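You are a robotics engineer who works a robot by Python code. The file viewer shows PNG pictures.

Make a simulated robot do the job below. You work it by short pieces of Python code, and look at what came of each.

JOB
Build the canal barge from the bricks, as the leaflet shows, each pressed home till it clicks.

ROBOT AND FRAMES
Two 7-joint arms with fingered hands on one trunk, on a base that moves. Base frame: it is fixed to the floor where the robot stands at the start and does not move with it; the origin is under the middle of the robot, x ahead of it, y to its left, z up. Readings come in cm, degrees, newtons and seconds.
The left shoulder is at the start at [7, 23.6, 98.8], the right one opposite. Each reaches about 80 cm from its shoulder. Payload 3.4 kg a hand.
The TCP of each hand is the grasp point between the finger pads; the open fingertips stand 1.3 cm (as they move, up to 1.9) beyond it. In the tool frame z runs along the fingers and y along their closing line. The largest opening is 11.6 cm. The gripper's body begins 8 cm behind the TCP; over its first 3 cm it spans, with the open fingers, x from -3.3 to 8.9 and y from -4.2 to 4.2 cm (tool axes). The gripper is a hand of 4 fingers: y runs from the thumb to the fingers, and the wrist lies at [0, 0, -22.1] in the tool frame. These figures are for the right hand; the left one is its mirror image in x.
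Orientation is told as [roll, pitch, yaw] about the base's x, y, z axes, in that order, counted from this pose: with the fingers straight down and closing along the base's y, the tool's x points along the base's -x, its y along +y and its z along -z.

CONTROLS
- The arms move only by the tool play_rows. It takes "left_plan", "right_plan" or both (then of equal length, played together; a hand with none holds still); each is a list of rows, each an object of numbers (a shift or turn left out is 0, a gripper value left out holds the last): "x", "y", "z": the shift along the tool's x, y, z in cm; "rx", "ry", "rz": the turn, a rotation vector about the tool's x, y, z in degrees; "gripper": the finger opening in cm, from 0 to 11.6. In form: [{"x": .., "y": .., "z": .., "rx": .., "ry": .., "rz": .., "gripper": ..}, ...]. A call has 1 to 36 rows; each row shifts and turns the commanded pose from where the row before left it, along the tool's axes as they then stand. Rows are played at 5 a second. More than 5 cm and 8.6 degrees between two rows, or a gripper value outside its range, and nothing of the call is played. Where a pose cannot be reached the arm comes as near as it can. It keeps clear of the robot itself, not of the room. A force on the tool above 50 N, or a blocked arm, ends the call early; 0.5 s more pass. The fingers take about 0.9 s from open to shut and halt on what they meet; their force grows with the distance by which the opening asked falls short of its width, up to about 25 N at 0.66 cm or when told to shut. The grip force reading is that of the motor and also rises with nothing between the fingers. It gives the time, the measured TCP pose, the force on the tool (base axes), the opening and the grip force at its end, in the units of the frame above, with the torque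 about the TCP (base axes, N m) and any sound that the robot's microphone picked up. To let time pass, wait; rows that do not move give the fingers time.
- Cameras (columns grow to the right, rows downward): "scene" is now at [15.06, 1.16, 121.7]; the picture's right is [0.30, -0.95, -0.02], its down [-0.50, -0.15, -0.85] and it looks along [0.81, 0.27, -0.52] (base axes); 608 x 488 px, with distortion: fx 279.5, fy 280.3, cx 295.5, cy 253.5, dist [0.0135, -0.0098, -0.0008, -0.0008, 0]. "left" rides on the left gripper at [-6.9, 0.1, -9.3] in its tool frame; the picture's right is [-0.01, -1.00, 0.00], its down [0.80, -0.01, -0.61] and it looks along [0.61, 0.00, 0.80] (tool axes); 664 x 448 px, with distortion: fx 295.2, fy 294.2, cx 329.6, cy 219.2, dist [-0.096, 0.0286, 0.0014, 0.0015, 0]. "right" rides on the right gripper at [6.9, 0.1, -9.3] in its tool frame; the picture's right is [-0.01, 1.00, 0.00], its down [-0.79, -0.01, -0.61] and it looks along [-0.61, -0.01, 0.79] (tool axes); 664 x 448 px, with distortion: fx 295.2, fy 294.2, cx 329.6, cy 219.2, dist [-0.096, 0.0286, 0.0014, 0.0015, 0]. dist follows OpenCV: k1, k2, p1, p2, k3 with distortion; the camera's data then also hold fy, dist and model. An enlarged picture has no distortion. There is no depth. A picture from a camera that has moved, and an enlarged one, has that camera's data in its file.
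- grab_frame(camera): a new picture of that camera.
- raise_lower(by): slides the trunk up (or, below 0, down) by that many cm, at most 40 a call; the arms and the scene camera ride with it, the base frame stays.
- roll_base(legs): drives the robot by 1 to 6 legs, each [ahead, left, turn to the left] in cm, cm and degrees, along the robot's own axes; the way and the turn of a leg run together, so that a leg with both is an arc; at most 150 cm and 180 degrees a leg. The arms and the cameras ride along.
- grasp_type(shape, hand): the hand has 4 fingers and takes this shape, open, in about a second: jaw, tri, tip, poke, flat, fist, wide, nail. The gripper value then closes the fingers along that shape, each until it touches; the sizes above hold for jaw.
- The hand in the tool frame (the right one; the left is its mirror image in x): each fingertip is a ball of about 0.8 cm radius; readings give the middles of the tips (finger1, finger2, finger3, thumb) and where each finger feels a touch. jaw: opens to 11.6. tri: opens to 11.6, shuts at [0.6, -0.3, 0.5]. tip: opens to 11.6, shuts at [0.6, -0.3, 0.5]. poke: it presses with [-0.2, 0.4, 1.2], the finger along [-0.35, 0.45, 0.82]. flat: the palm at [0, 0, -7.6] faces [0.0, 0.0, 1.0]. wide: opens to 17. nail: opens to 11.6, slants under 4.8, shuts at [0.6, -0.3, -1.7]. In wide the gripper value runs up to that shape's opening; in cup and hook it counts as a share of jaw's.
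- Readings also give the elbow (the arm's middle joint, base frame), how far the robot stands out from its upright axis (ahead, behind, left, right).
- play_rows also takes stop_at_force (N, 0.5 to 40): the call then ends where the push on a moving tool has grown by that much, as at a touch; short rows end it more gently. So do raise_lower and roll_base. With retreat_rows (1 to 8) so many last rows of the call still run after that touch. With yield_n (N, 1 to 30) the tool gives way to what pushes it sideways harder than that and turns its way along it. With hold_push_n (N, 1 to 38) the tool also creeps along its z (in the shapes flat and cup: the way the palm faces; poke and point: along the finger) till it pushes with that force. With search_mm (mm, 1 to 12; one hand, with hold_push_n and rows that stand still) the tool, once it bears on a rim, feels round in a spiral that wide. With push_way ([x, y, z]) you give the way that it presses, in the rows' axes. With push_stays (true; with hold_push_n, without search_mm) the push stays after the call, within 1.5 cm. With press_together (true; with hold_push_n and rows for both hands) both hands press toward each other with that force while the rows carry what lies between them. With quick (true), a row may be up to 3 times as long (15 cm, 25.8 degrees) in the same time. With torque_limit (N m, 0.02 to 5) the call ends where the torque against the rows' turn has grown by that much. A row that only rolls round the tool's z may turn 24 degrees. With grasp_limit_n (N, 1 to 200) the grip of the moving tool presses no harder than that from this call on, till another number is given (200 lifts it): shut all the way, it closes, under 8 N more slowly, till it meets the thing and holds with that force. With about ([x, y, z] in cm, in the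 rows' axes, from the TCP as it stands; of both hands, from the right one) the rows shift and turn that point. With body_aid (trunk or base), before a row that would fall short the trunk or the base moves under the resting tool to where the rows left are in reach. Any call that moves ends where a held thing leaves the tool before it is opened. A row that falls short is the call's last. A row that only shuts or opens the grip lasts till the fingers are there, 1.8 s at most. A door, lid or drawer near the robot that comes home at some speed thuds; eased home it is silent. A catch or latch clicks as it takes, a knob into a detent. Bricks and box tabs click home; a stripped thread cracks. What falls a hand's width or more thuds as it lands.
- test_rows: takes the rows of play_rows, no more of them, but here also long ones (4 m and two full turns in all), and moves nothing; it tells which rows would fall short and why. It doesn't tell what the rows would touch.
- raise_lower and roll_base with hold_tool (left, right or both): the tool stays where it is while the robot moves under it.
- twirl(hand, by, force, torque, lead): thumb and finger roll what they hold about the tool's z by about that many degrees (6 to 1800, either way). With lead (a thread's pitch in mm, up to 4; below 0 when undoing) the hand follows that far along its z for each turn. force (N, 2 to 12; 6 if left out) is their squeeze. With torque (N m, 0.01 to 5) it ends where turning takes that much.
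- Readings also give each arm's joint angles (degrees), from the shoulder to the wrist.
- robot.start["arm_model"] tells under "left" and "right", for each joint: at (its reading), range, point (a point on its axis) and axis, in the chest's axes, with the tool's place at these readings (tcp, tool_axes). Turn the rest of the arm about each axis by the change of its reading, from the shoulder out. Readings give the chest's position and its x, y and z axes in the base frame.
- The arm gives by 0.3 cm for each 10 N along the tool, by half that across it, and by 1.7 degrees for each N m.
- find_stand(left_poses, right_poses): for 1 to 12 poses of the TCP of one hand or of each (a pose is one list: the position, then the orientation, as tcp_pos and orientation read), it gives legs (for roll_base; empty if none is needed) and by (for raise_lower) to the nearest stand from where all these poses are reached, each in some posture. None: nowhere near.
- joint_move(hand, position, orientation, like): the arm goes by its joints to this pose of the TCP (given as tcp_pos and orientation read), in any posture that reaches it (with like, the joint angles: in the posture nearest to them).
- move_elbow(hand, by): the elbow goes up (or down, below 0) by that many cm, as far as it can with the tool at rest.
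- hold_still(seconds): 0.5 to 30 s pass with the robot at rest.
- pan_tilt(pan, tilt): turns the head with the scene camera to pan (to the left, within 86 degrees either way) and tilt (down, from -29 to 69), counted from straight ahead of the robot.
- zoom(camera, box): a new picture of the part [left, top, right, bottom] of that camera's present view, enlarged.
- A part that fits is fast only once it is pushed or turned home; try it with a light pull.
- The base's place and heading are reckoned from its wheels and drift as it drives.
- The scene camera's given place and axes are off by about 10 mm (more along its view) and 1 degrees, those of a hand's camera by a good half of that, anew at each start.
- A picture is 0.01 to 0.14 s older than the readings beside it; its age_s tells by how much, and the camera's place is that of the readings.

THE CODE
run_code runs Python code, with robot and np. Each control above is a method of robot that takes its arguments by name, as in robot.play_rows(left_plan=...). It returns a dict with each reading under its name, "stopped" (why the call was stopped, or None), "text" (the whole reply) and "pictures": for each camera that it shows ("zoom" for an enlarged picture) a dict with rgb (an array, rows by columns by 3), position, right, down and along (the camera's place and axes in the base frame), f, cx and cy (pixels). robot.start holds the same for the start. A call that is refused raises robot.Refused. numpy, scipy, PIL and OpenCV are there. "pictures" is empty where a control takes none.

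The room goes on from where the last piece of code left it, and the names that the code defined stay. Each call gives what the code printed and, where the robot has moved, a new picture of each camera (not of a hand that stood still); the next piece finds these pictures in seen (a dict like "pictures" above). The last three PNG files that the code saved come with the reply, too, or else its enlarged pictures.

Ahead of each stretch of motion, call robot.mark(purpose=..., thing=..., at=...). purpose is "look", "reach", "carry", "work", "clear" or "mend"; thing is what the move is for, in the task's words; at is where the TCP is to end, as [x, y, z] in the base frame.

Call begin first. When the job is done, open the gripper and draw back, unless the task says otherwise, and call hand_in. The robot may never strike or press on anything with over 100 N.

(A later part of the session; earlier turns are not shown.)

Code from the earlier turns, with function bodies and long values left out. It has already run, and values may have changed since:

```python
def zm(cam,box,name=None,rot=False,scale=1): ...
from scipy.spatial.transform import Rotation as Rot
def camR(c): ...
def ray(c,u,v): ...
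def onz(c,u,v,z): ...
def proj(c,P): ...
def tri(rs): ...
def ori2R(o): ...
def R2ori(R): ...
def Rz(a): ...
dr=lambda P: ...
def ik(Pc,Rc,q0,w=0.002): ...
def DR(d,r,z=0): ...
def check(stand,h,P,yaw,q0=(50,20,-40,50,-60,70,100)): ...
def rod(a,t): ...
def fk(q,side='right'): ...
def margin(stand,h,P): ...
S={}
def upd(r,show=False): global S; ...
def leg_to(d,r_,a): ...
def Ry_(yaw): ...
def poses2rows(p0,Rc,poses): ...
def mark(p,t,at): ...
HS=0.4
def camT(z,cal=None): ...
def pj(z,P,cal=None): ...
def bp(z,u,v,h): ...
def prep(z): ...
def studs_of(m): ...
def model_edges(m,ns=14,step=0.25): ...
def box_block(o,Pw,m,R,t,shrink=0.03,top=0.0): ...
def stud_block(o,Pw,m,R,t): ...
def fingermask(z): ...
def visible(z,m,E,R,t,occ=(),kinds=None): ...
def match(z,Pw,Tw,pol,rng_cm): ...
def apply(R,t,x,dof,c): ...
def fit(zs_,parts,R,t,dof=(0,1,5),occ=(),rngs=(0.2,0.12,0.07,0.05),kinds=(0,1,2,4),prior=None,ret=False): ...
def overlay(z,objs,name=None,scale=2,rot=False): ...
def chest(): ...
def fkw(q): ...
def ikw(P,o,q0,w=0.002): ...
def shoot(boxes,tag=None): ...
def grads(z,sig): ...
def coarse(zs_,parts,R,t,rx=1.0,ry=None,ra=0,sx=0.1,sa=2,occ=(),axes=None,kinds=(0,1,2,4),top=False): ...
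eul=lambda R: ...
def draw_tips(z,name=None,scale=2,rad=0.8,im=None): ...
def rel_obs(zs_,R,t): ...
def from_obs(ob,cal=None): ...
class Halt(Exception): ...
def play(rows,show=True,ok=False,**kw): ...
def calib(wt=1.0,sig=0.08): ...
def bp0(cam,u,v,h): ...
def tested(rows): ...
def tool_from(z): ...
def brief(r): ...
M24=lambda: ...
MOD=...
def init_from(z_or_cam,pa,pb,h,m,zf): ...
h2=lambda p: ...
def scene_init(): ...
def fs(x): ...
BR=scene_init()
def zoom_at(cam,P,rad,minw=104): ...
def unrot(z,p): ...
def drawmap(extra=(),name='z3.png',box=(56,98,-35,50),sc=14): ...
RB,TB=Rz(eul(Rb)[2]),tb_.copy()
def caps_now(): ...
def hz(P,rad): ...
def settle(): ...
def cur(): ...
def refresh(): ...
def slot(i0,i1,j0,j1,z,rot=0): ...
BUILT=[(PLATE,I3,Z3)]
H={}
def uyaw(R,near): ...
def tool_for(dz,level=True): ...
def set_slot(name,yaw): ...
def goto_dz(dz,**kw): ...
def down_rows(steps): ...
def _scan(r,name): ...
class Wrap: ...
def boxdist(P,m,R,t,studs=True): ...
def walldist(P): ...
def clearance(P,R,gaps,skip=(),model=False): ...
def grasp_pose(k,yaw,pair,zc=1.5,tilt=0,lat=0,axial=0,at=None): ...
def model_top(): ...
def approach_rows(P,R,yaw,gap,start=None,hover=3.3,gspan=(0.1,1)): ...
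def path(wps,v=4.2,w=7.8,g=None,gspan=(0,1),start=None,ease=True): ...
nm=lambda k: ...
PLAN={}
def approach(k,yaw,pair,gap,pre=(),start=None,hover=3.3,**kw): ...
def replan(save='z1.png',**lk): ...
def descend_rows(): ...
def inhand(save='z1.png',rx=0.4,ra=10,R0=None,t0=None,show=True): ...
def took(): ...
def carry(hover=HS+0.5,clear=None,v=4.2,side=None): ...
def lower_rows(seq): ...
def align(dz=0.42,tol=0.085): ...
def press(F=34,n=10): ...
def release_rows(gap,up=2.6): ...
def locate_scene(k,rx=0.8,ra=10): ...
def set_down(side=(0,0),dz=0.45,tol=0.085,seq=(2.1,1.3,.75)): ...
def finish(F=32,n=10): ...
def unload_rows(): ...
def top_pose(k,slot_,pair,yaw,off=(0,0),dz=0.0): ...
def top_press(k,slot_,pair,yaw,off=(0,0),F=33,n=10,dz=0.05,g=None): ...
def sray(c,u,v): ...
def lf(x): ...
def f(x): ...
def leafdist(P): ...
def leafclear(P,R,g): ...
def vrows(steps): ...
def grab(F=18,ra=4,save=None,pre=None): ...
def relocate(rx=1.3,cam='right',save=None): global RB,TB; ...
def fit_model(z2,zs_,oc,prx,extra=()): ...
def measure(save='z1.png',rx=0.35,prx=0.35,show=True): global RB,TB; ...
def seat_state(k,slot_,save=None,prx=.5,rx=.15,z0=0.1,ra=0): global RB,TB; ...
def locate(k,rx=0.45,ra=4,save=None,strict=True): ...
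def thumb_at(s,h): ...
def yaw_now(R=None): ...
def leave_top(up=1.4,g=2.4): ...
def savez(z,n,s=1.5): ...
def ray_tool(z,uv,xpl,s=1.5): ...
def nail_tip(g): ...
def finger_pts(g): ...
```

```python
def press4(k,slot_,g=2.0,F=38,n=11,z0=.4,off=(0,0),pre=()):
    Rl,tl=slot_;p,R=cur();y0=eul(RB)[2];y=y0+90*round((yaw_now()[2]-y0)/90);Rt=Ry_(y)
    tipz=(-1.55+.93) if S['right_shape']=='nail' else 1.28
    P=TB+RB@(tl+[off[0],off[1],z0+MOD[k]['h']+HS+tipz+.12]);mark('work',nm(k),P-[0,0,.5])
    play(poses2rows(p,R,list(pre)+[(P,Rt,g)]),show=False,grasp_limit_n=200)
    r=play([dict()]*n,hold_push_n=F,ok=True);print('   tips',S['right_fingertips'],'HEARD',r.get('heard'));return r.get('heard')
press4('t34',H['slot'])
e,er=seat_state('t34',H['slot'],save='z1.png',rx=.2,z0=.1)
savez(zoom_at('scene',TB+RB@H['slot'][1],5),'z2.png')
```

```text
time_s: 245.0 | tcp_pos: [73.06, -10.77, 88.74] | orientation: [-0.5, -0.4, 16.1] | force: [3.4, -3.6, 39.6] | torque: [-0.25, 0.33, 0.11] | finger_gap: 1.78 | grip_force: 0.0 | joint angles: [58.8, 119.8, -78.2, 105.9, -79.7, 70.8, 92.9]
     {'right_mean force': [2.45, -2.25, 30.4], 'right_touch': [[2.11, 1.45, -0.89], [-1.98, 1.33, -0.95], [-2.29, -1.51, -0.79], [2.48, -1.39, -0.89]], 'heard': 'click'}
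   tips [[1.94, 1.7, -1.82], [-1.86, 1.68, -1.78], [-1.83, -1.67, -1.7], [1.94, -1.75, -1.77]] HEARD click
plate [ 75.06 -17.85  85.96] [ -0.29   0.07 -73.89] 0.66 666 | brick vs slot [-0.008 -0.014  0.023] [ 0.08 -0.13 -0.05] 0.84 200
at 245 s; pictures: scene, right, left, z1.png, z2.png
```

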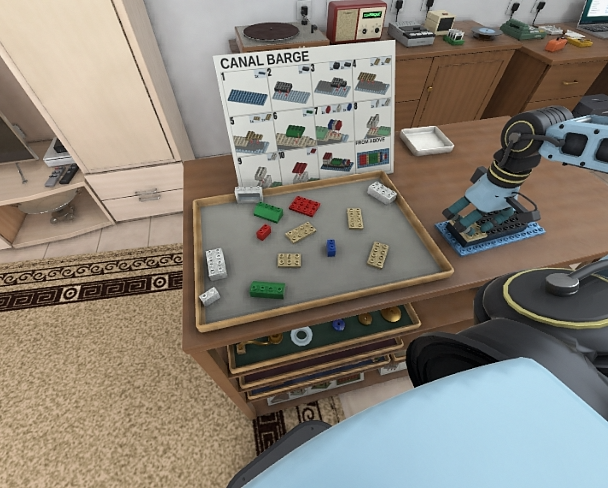

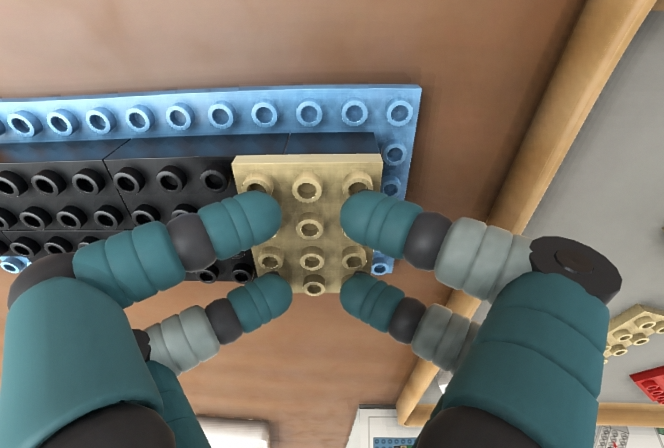

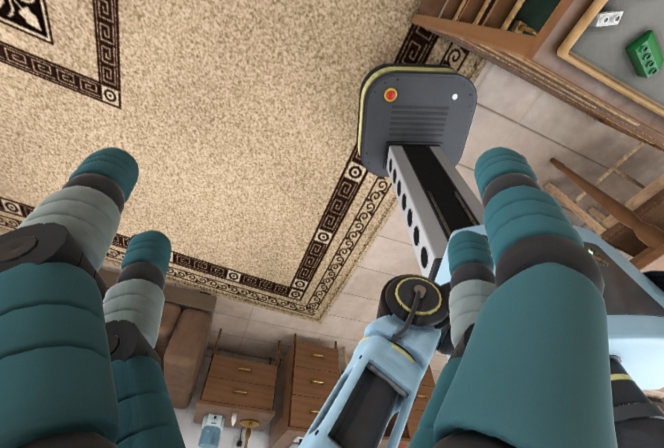

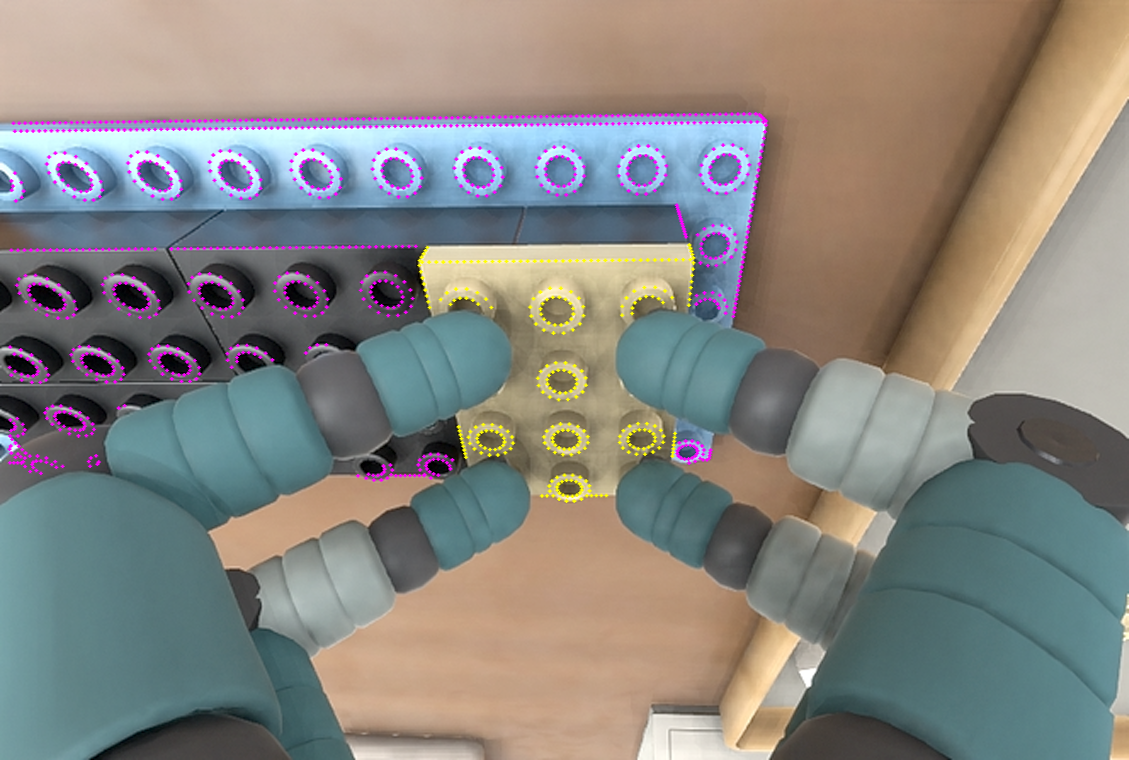

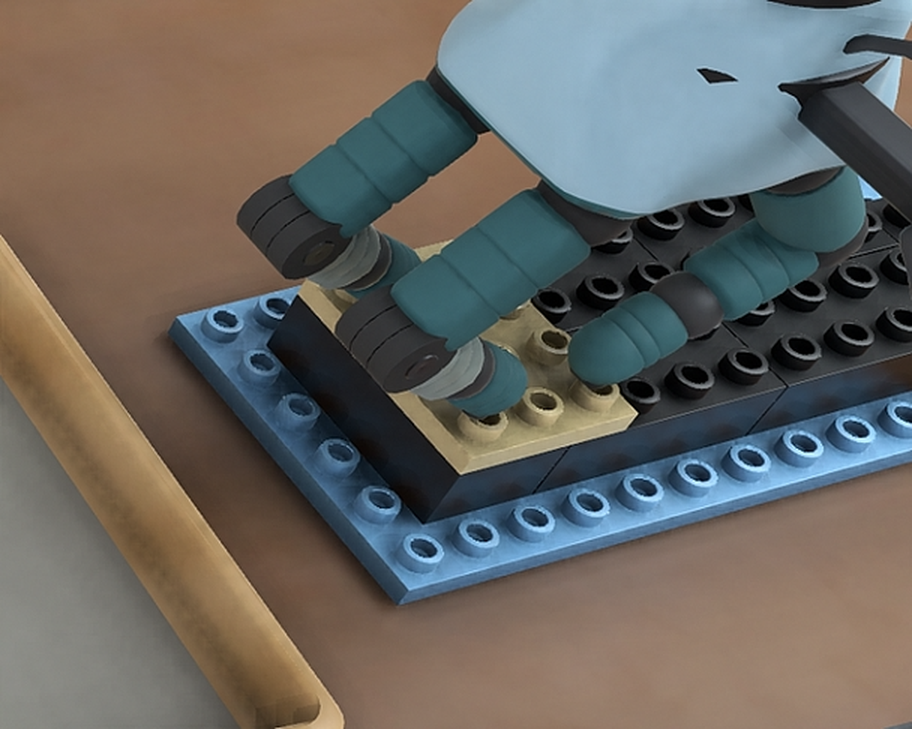

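```python
def tipz(g=4.4): return float(np.interp(g,[0,2,4.8,5.6,7.0],[-1.7,-1.58,-1.26,-.86,.3])) if S['right_shape']=='nail' else .48
def grasp_pose(k,yaw,pair,zc=1.5,tilt=0,lat=0,axial=0,at=None,g=4.4):
    R,c=BR[k];Rt=Ry_(yaw)@Rot.from_euler('y',tilt,degrees=True).as_matrix();R0t=Ry_(yaw)
    C=c+[0,0,zc]+R0t[:,0]*lat+R0t[:,1]*axial
    if MOD[k].get('slope'): C=C+R[:,1]*(0.35 if at is None else at)
    return C-Rt@np.array([1.9*pair,0,tipz(g)]),Rt
def done_top(up=1.4):
    BUILT.append((MOD[H['k']],)+H['slot']);print('built',H['name'],len(BUILT)-1);H.clear();leave_top(up)
P,R=grasp_pose('tb',-3.2,1,zc=1.05);print(P,clearance(P,R,[4.4]))
done_top(1.2)
approach('tb',-3.2,1,4.4,zc=1.05);replan()
```

```text
[80.692 12.531 86.144] {'tb': 0.27, 'w2': 2.61, 'r34': 3.17, 'wall': 5.14}
built T1 7
time_s: 246.5 | tcp_pos: [73.23, -10.86, 90.27] | orientation: [-0.1, -0.1, 16.0] | force: [0.4, 0.0, 0.3] | torque: [0.01, 0.03, -0.02] | finger_gap: 1.88 | grip_force: 0.0 | joint angles: [58.8, 121.3, -75.4, 106.6, -78.2, 73.5, 92.7]
time_s: 249.6 | tcp_pos: [80.83, 12.35, 89.34] | orientation: [0.0, 0.1, -3.1] | force: [-0.2, -0.8, -0.2] | torque: [-0.01, 0.01, -0.01] | finger_gap: 4.41 | grip_force: 0.0 | joint angles: [56.7, 78.9, -56.3, 99.2, -95.8, 91.7, 144.4]
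located tb [78.591 12.71  86.552] 176.55 moved [-0.2   0.07  0.15] 0.9 268
clearance {'tb': 0.27, 'w2': 2.87, 'r34': 3.28, 'wall': 5.31}
at 250 s; pictures: scene, right, left, z1.png
```

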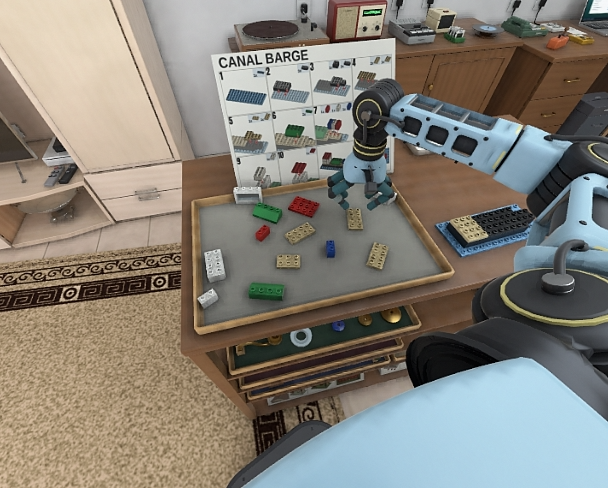

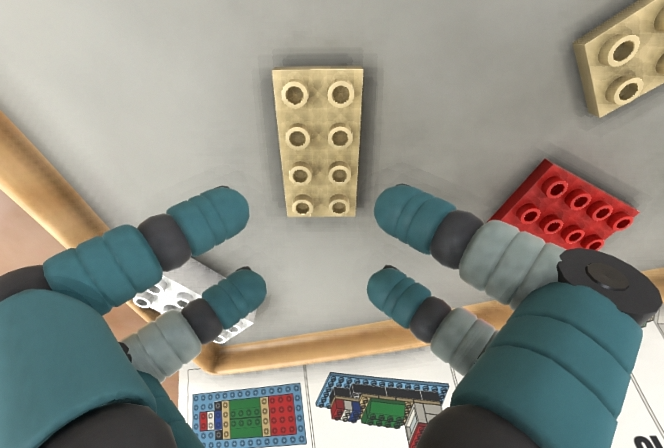

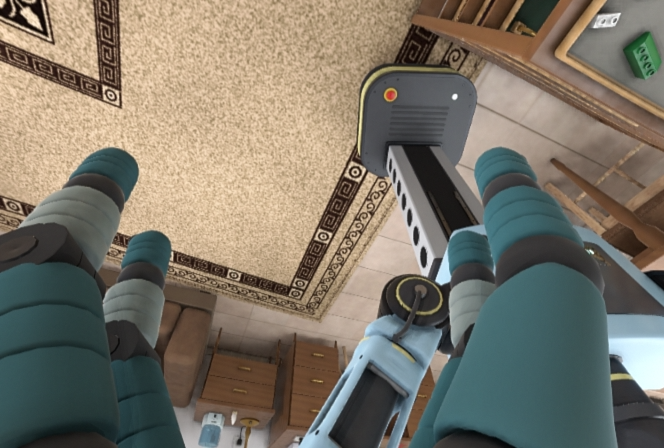

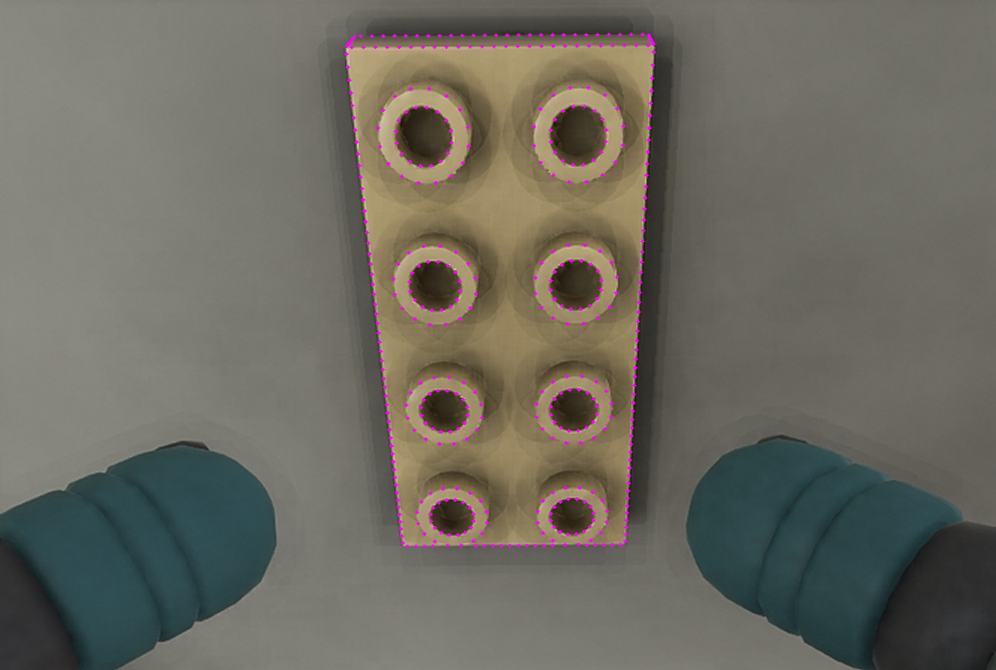

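```python
def nail_grab(save='z1.png',F=5):
    k=PLAN['k'];play(descend_rows(),show=False)
    settle();p,R=cur();e=R.T@(PLAN['P']-p);print('off',e.round(2))
    rows=[dict(x=float(e[0]),y=float(e[1])) if np.abs(e[:2]).max()>.08 else dict(),dict(),dict(),dict(gripper=0),dict()]
    play(rows,hold_push_n=3,grasp_limit_n=F);print('  ',S['right_fingertips'])
    settle();p,R=cur();R_,c_=BR.pop(k);H.clear();H.update(k=k,R=R.T@R_,t=R.T@(c_-p));inhand(save=None,ra=2,rx=.3);t0=H['t'].copy()
    mark('carry',nm(k),p+[0,0,.8]);play(vrows([.8]),grasp_limit_n=F);inhand(save=save,ra=2,rx=.3)
    if H['t'][2]-t0[2]>.25: raise Halt('slipped')
nail_grab()
```

```text
off [-0.11 -0.08  0.17]
time_s: 253.5 | tcp_pos: [80.58, 12.61, 86.04] | orientation: [0.0, 0.1, -3.1] | force: [0.6, 2.3, 1.3] | torque: [0.03, 0.02, 0.0] | finger_gap: 1.59 | grip_force: 4.4 | joint angles: [53.3, 78.4, -58.2, 98.8, -97.4, 86.8, 144.7]
     {'right_mean force': [0.11, 0.13, 0.77], 'right_touch': [[1.92, 1.57, -1.17], None, None, None]}
   [[1.89, 2.05, -1.73], [-1.91, 0.7, -1.81], [-1.87, -0.69, -1.9], [1.74, -1.93, -1.82]]
in hand [ 1.98  0.02 -0.53] world [78.53 12.63 86.56] [  0.01  -0.28 176.44] fit 0.85 231 tips [[1.89, 2.05, -1.73], [-1.91, 0.7, -1.81], [-1.87, -0.69, -1.9], [1.74, -1.93, -1.82]]
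time_s: 254.3 | tcp_pos: [80.61, 12.52, 86.62] | orientation: [0.0, 0.1, -3.1] | force: [-0.7, 0.0, 0.8] | torque: [0.02, -0.02, 0.0] | finger_gap: 1.42 | grip_force: 2.9 | joint angles: [53.9, 78.5, -57.7, 98.9, -97.1, 87.8, 144.6]
     {'right_touch': [[2.01, 1.47, -0.95], None, None, [1.94, -1.55, -1.04]]}
in hand [ 1.97 -0.04 -0.4 ] world [78.66 12.54 87.08] [  0.02  -0.61 176.49] fit 0.84 221 tips [[1.96, 1.76, -1.86], [-1.91, 0.7, -1.81], [-1.87, -0.69, -1.9], [1.89, -1.9, -1.8]]
at 254 s; pictures: scene, right, z1.png
```

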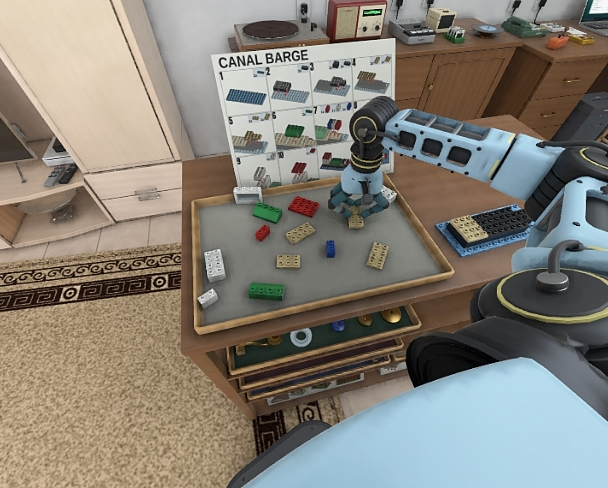

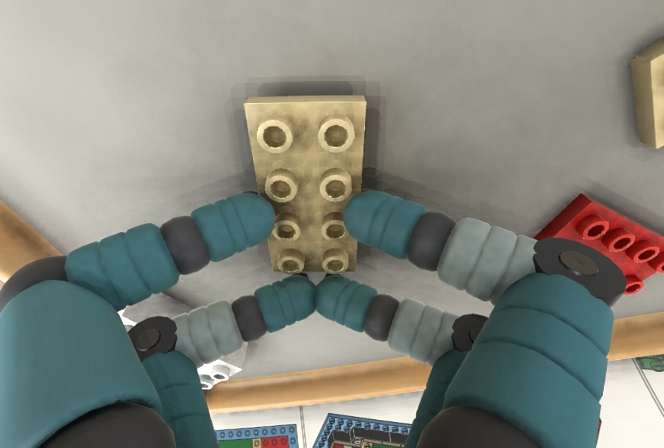

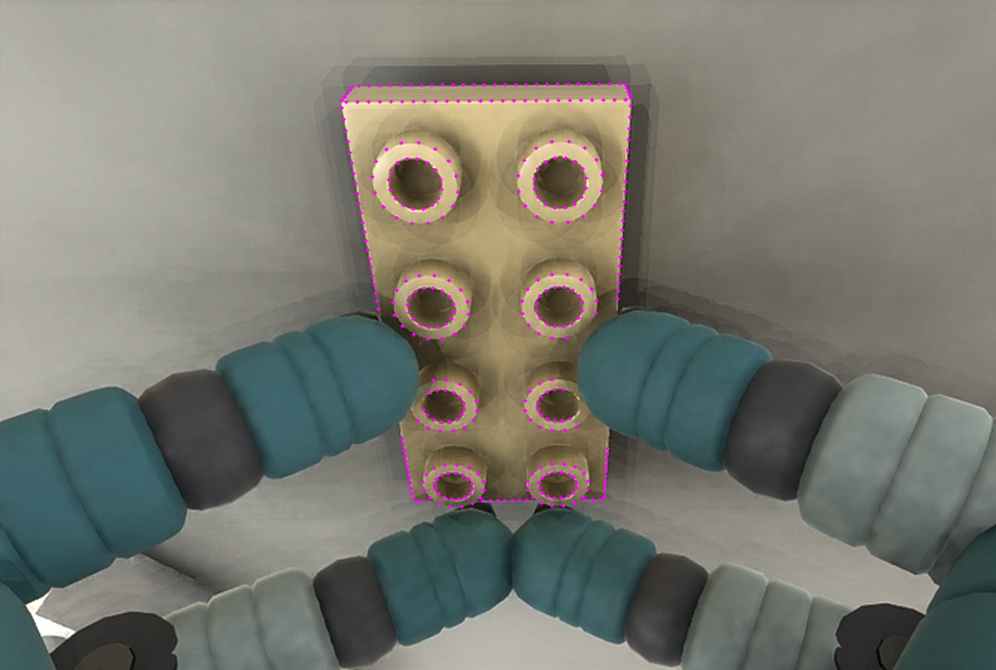

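```python
t0=H['t'].copy();r=upd(robot.hold_still(seconds=1.0));print(r['right_grip_force'],r['right_finger_gap'],r.get('right_touch'));inhand(save=None,ra=0,rx=.15)
assert abs(H['t'][2]-t0[2])<.035
set_slot('T2',16);P,o=tool_for(.4);print(P,o,clearance(P,ori2R(o),[2.4,3.4],model=True))
carry(hover=1.35,v=3.6,clear=90.0,side=(.15,0,0))
inhand(save=None,ra=2);relocate(.9);measure()
```

```text
2.9 1.42 [[1.94, 1.53, -0.92], None, None, [1.95, -1.62, -0.97]]
in hand [ 1.97 -0.04 -0.4 ] world [78.66 12.52 87.09] [  0.01  -0.64 176.51] fit 0.86 226 tips [[1.96, 1.76, -1.86], [-1.91, 0.7, -1.81], [-1.87, -0.69, -1.9], [1.89, -1.9, -1.8]]
[ 76.071 -14.172  88.528] [ 0.151 -0.237 16.425] {'built7': -0.34, 'built2': 0.23, 'built1': 0.27, 'built3': 0.93}
time_s: 258.4 | tcp_pos: [75.94, -14.17, 89.67] | orientation: [-0.1, -0.3, 16.4] | force: [-0.2, -0.4, -0.5] | torque: [-0.02, -0.01, -0.02] | finger_gap: 1.32 | grip_force: 3.4 | joint angles: [54.8, 116.9, -74.4, 95.2, -75.9, 72.2, 85.0]
     {'right_touch': [[2.01, 1.5, -0.87], None, None, [1.87, -1.62, -0.9]]}
in hand [ 1.98 -0.02 -0.37] world [ 74.13 -14.88  90.03] [   0.16   -0.76 -163.93] fit 0.83 213 tips [[1.96, 1.76, -1.86], [-1.89, 0.67, -1.83], [-1.87, -0.69, -1.9], [1.82, -1.8, -1.81]]
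plate by right [ 75.16 -17.89  86.07] [ -0.14   0.09 -73.88] moved [ 0.1  -0.04  0.11] 0.73 0.63 792
in hand [ 1.98 -0.02 -0.36] fit 0.86 219 | plate [ 75.16 -17.88  86.08] [ -0.12   0.09 -73.87] fit 0.66 1107
  brick vs slot: shift [ 0.023 -0.16   1.389] turn [-0.64 -0.07 -0.09]
at 258 s; pictures: scene, right, z1.png
```

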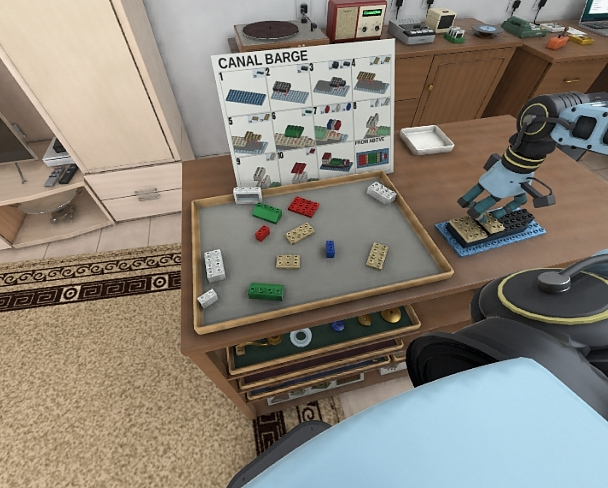

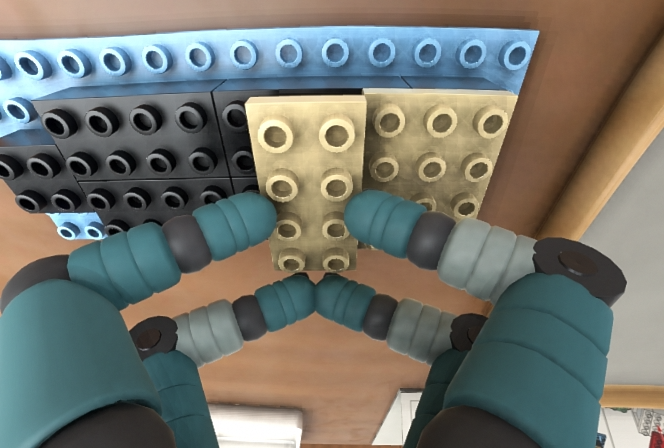

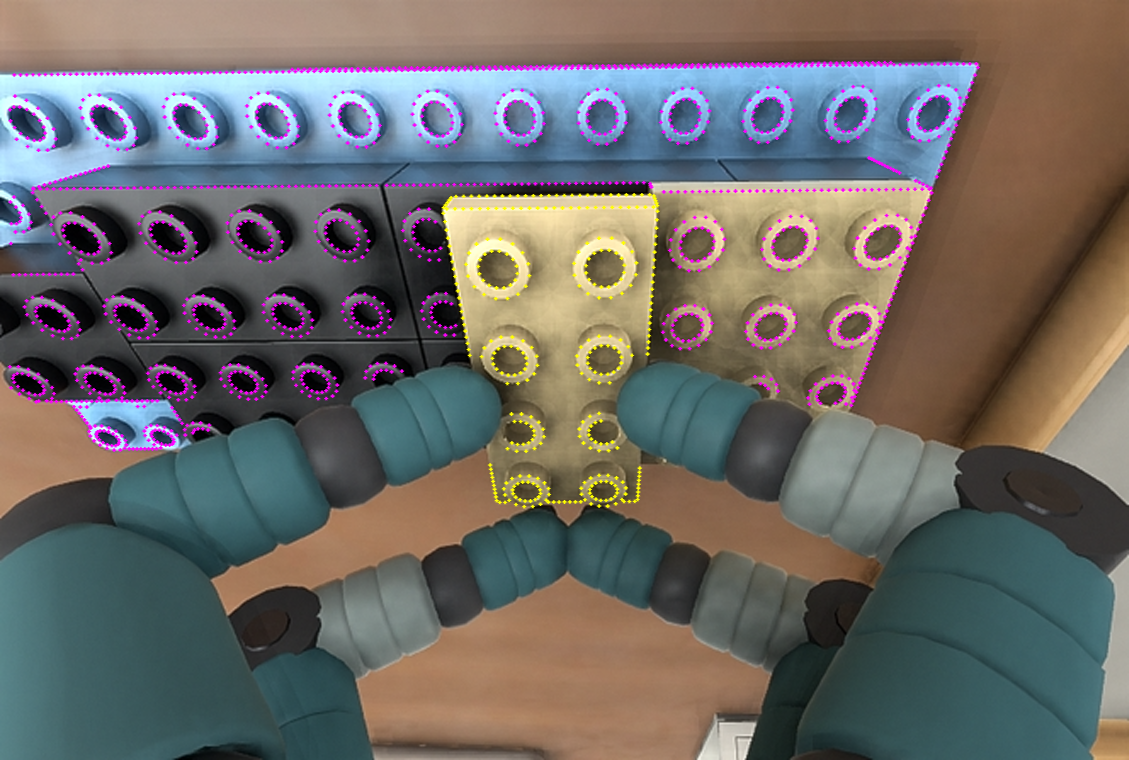

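```python
def nail_set(side=(.08,0)):
    s_=np.array(side,float)
    try: play(lower_rows([(1.0,s_),(.62,s_*.7),(.40,s_*.3)]))
    except Halt as e: print('HALT',e)
    return seat_state(H['k'],H['slot'],save='z1.png',rx=.3,z0=.4,ra=2)
e,er=nail_set()
```

```text
time_s: 259.3 | tcp_pos: [76.2, -14.2, 88.65] | orientation: [-0.1, -0.7, 16.2] | force: [0.1, -0.1, 1.1] | torque: [0.01, 0.01, -0.05] | finger_gap: 1.32 | grip_force: 3.0 | joint angles: [54.5, 116.2, -75.6, 94.8, -76.1, 70.4, 84.9]
     {'right_touch': [[1.86, 1.51, -0.9], None, None, [1.85, -1.56, -0.94]]}
plate [ 75.16 -17.85  85.95] [ -0.1    0.04 -73.86] 0.68 1125 | brick vs slot [0.105 0.091 0.453] [-0.21 -0.21 -0.1 ] 0.85 216
at 259 s; pictures: scene, right, z1.png
```

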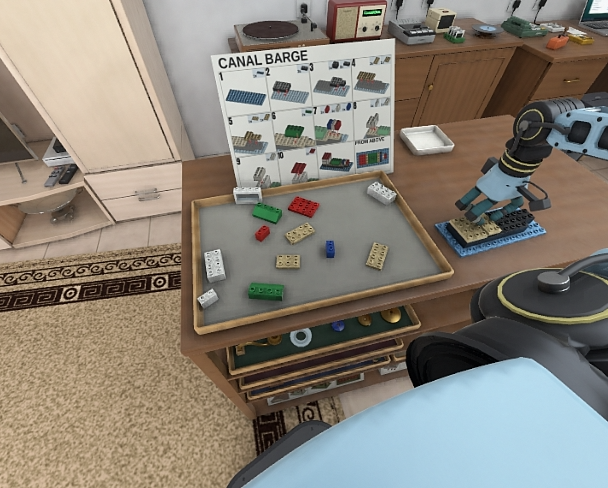

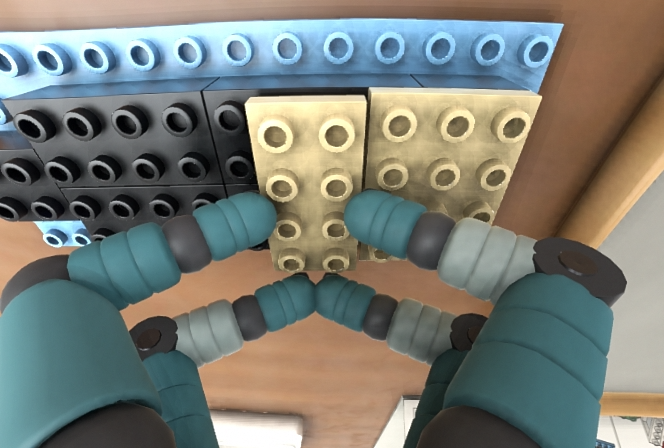

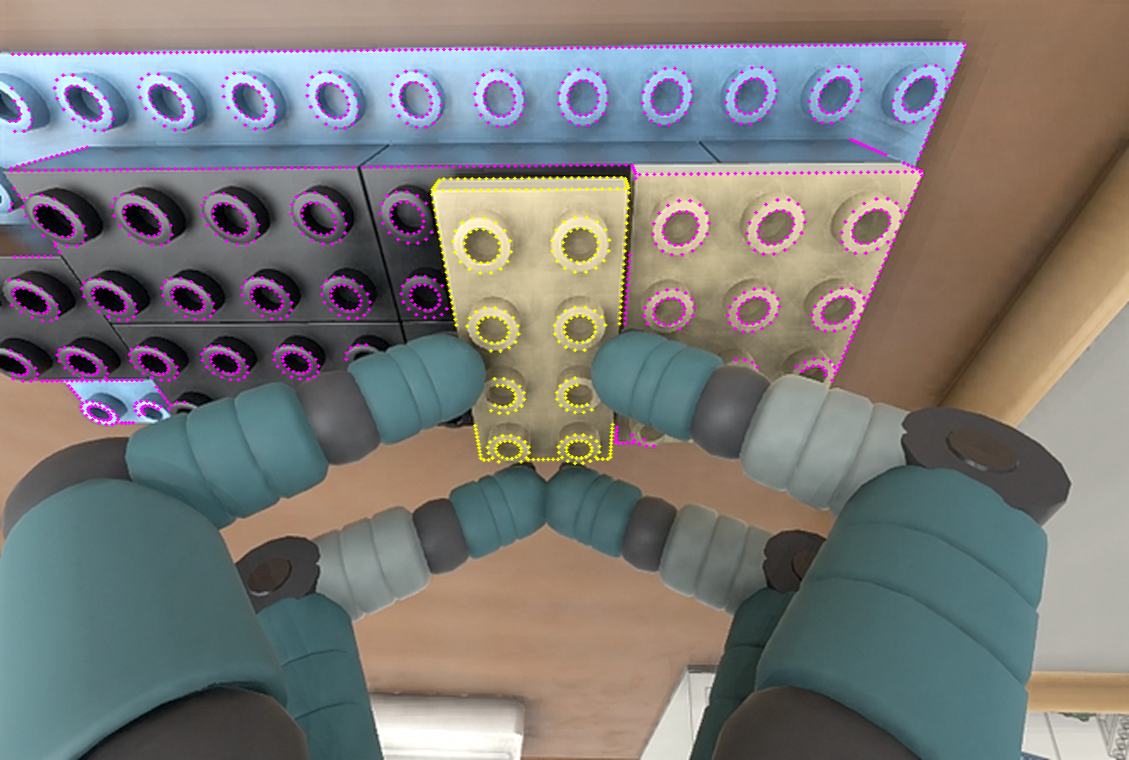

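```python
def nudge(e,dz=-.12):
    p,R=cur();play(poses2rows(p,R,[(p+RB@np.array([-e[0],-e[1],0]),R,None),(p+RB@np.array([-e[0],-e[1],dz]),R,None)]))
    return seat_state(H['k'],H['slot'],save='z1.png',rx=.2,z0=.35,ra=0)
e,er=nudge(e*.9,-.15)
```

```text
time_s: 259.9 | tcp_pos: [76.22, -14.08, 88.51] | orientation: [-0.2, -0.7, 16.2] | force: [0.7, -0.4, 2.3] | torque: [-0.02, 0.05, 0.02] | finger_gap: 1.33 | grip_force: 3.3 | joint angles: [54.4, 116.3, -75.6, 95.1, -76.2, 70.1, 85.2]
     {'right_touch': [[1.97, 1.54, -0.78], None, None, [1.87, -1.56, -0.93]]}
plate [ 75.14 -17.77  86.02] [ -0.11   0.02 -73.99] 0.69 1100 | brick vs slot [-0.001 -0.014  0.378] [-0.1   0.07 -0.06] 0.82 213
at 260 s; pictures: scene, z1.png
```

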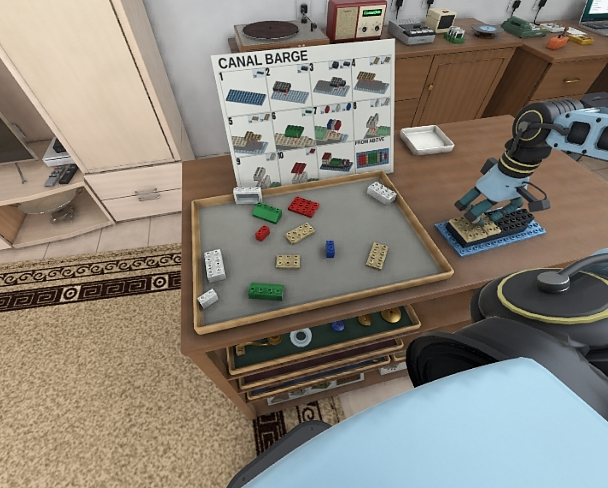

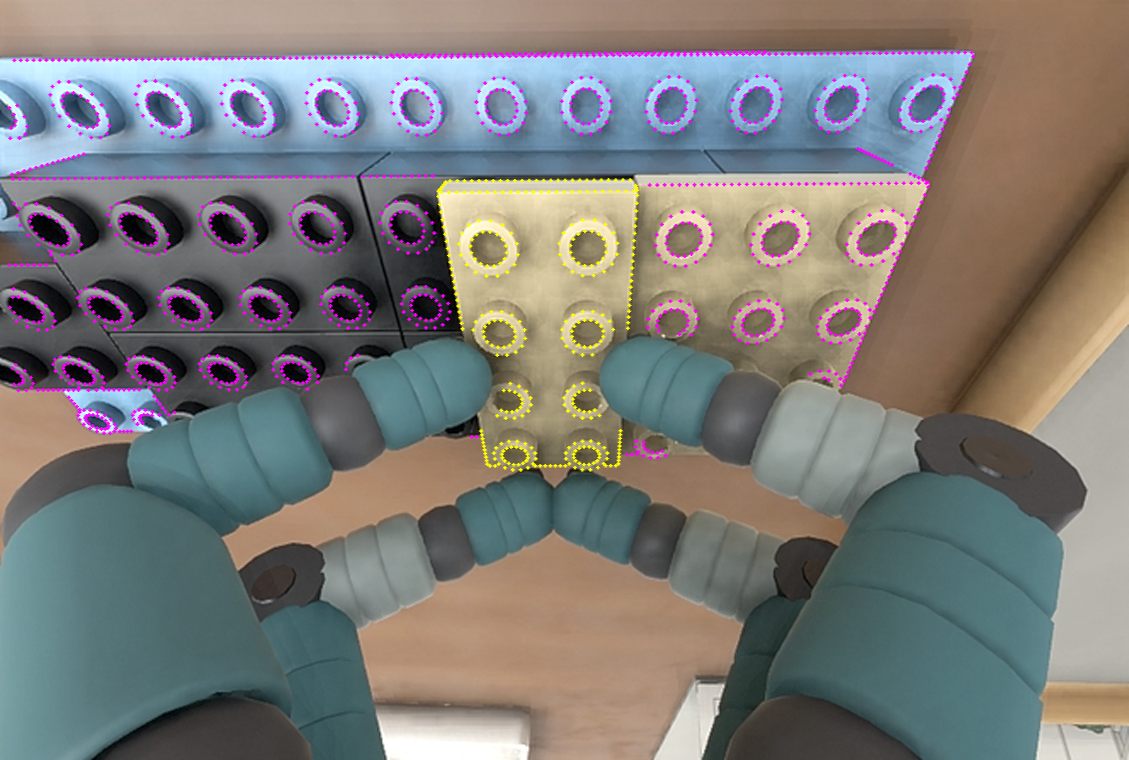

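```python
def nail_press(F=33,n=9,g=.5,gopen=2.9,off=(0,0)):
    p,R=cur();up=np.array([0,0,1.]);k=H['k']
    play(poses2rows(p,R,[(p+up*.15,R,gopen),(p+up*.6,R,None),(p+up*1.1,R,None)]),show=False,grasp_limit_n=200)
    settle();p,R=cur();C=TB+RB@(H['slot'][1]+[off[0],off[1],0]);mid=np.r_[(p[:2]+C[:2]*2)/3,p[2]]
    h=press4(k,H['slot'],g=g,F=F,n=n,off=off,pre=[(mid,R,g)])
    e,er=seat_state(k,H['slot'],save='z1.png',rx=.2,z0=.1);return h,e,er
h,e,er=nail_press()
```

```text
time_s: 264.8 | tcp_pos: [74.3, -14.61, 88.6] | orientation: [-0.3, -0.4, 16.0] | force: [4.7, -0.6, 41.0] | torque: [-0.09, 0.18, -0.09] | finger_gap: 0.48 | grip_force: 0.1 | joint angles: [53.6, 118.9, -77.4, 97.0, -74.9, 68.4, 84.1]
     {'right_mean force': [2.57, -0.63, 22.54], 'right_touch': [[2.2, 0.47, -0.98], [-2.2, 0.59, -0.99], [-2.19, -0.6, -0.97], [2.12, -0.64, -0.99]], 'heard': 'click'}
   tips [[1.88, 0.88, -1.98], [-1.92, 0.88, -1.88], [-1.91, -0.99, -1.9], [1.83, -0.86, -1.89]] HEARD click
plate [ 75.15 -17.78  85.96] [ -0.14   0.12 -73.97] 0.64 792 | brick vs slot [ 0.005 -0.033  0.036] [ 0.02 -0.34 -0.11] 0.8 95
at 265 s; pictures: scene, right, left, z1.png
```

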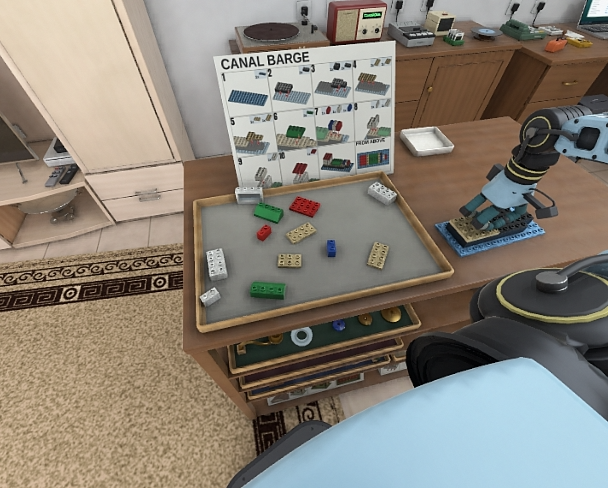

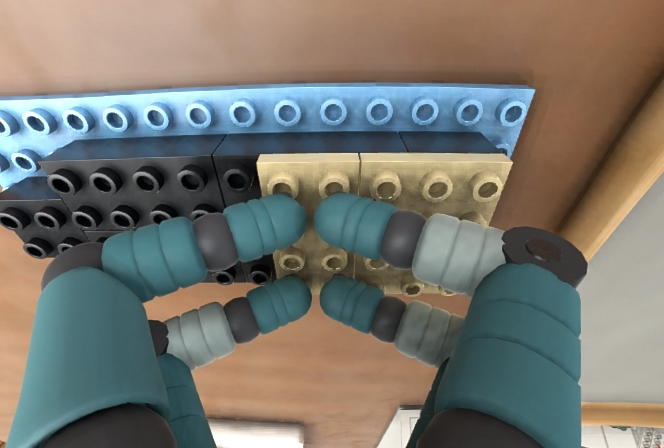

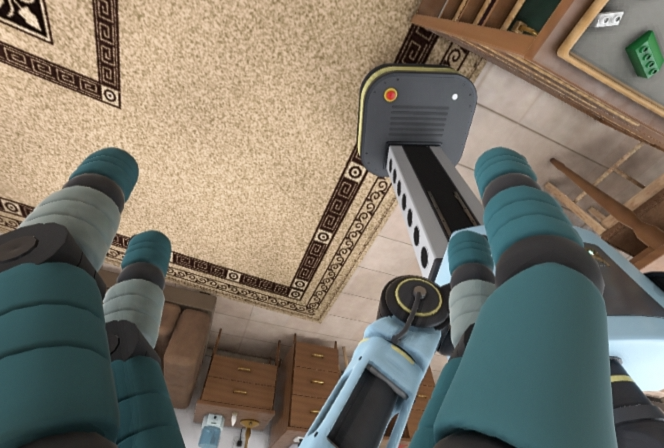

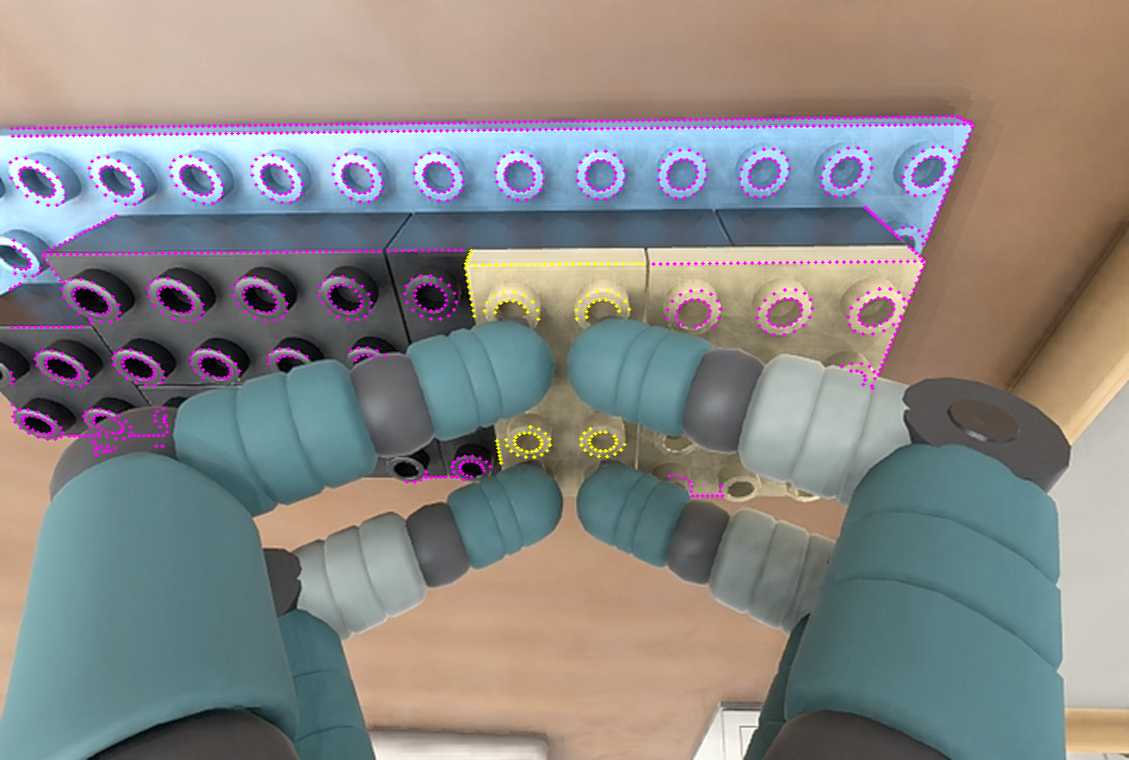

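```python
P,R=grasp_pose('tc',-25,1,zc=1.05);print(P,clearance(P,R,[4.4]))
done_top(1.2)
approach('tc',-25,1,4.4,zc=1.05);replan()
```

```text
[69.734  8.497 86.144] {'tc': 0.27, 'b12': 3.34, 'wall': 3.67}
built T2 8
time_s: 267.2 | tcp_pos: [74.23, -14.62, 89.18] | orientation: [-0.1, -0.1, 16.1] | force: [-0.5, -0.5, 0.0] | torque: [-0.01, 0.01, -0.01] | finger_gap: 0.53 | grip_force: 0.1 | joint angles: [53.1, 120.2, -75.7, 98.4, -74.4, 69.6, 84.5]
time_s: 270.7 | tcp_pos: [69.6, 8.26, 89.85] | orientation: [-0.2, 0.1, -24.9] | force: [-0.2, -0.5, 0.6] | torque: [0.02, 0.0, 0.03] | finger_gap: 4.43 | grip_force: 0.1 | joint angles: [24.5, 112.5, -38.1, 128.0, -80.3, 68.6, 172.1]
located tc [67.767  9.454 86.599] 154.85 moved [-0.25  0.15  0.2 ] 0.92 276
clearance {'tc': 0.27, 'b12': 3.34, 'wall': 3.61}
at 271 s; pictures: scene, right, left, z1.png
```

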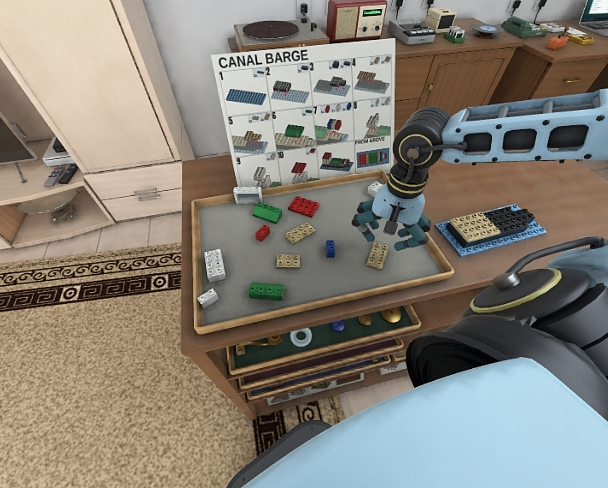

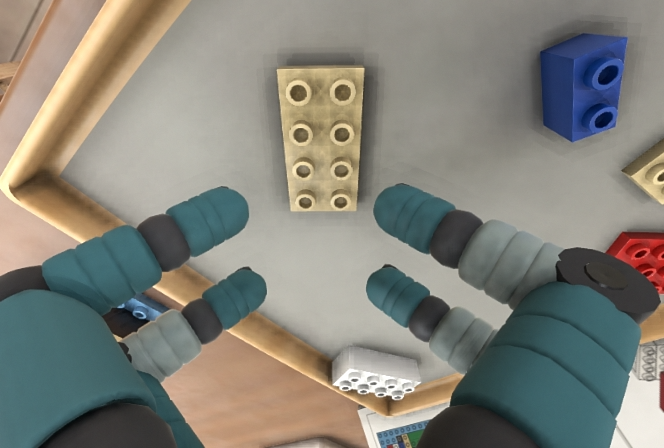

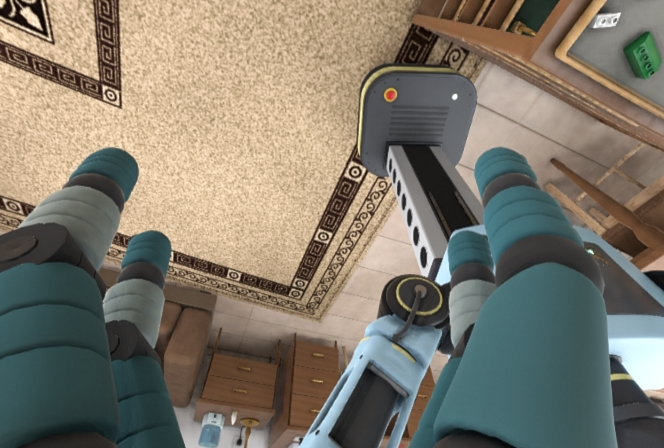

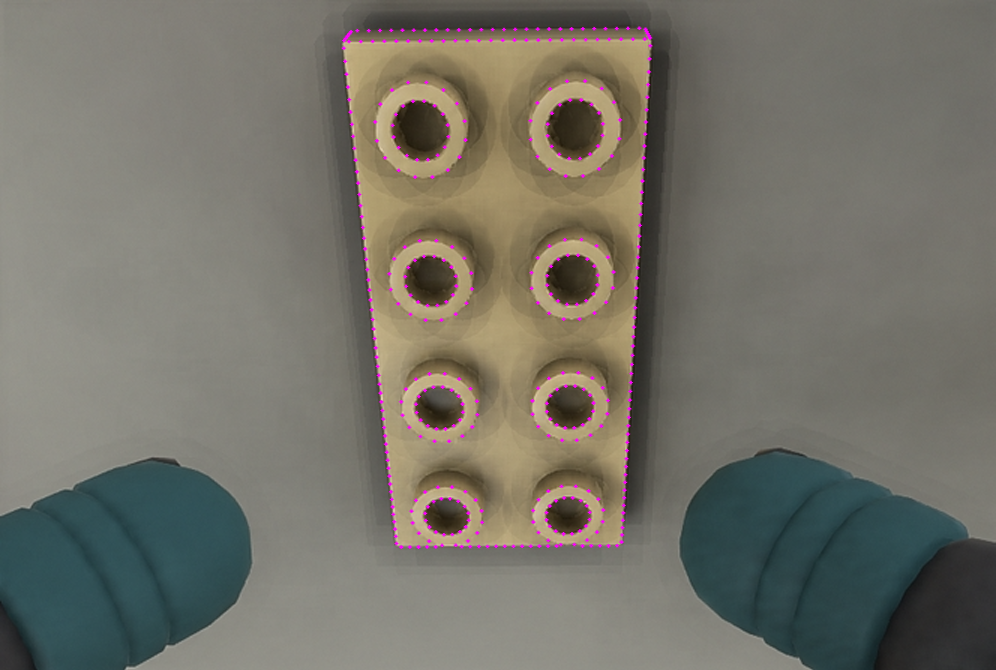

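```python
tested(descend_rows());nail_grab()
```

```text
off [ 0.01  0.03 -0.04]
time_s: 274.4 | tcp_pos: [69.51, 8.77, 86.08] | orientation: [-0.1, -0.1, -25.3] | force: [-0.3, -1.2, 4.2] | torque: [0.02, 0.11, 0.06] | finger_gap: 1.95 | grip_force: 5.2 | joint angles: [-2.0, 122.6, -26.6, 127.2, -76.4, 49.4, 173.2]
     {'right_mean force': [0.03, -0.03, 1.38], 'right_touch': [[2.1, 1.61, -1.05], [-1.44, 1.49, -0.88], None, [1.56, -1.59, -1.02]]}
   [[1.84, 1.85, -1.79], [-1.92, 1.7, -1.67], [-1.91, -1.42, -1.89], [1.89, -1.79, -1.81]]
in hand [ 1.89  0.01 -0.47] world [67.91  9.57 86.56] [ -0.07  -0.16 152.96] fit 0.91 234 tips [[1.84, 1.85, -1.79], [-1.92, 1.7, -1.67], [-1.91, -1.42, -1.89], [1.89, -1.79, -1.81]]
time_s: 275.2 | tcp_pos: [69.6, 8.6, 86.77] | orientation: [0.0, -0.2, -25.4] | force: [-0.1, 0.6, 0.6] | torque: [-0.01, -0.02, 0.0] | finger_gap: 1.88 | grip_force: 4.4 | joint angles: [-0.4, 123.6, -27.2, 127.7, -75.3, 49.8, 172.5]
     {'right_touch': [[2.13, 1.69, -0.98], [-1.38, 1.47, -0.94], None, [1.46, -1.61, -0.79]]}
in hand [ 1.9   0.01 -0.4 ] world [67.99  9.49 87.02] [ -2.41   0.75 152.24] fit 0.85 217 tips [[1.84, 1.85, -1.79], [-1.75, 1.73, -1.73], [-1.91, -1.42, -1.89], [1.89, -1.77, -1.71]]
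at 275 s; pictures: scene, right, z1.png
```

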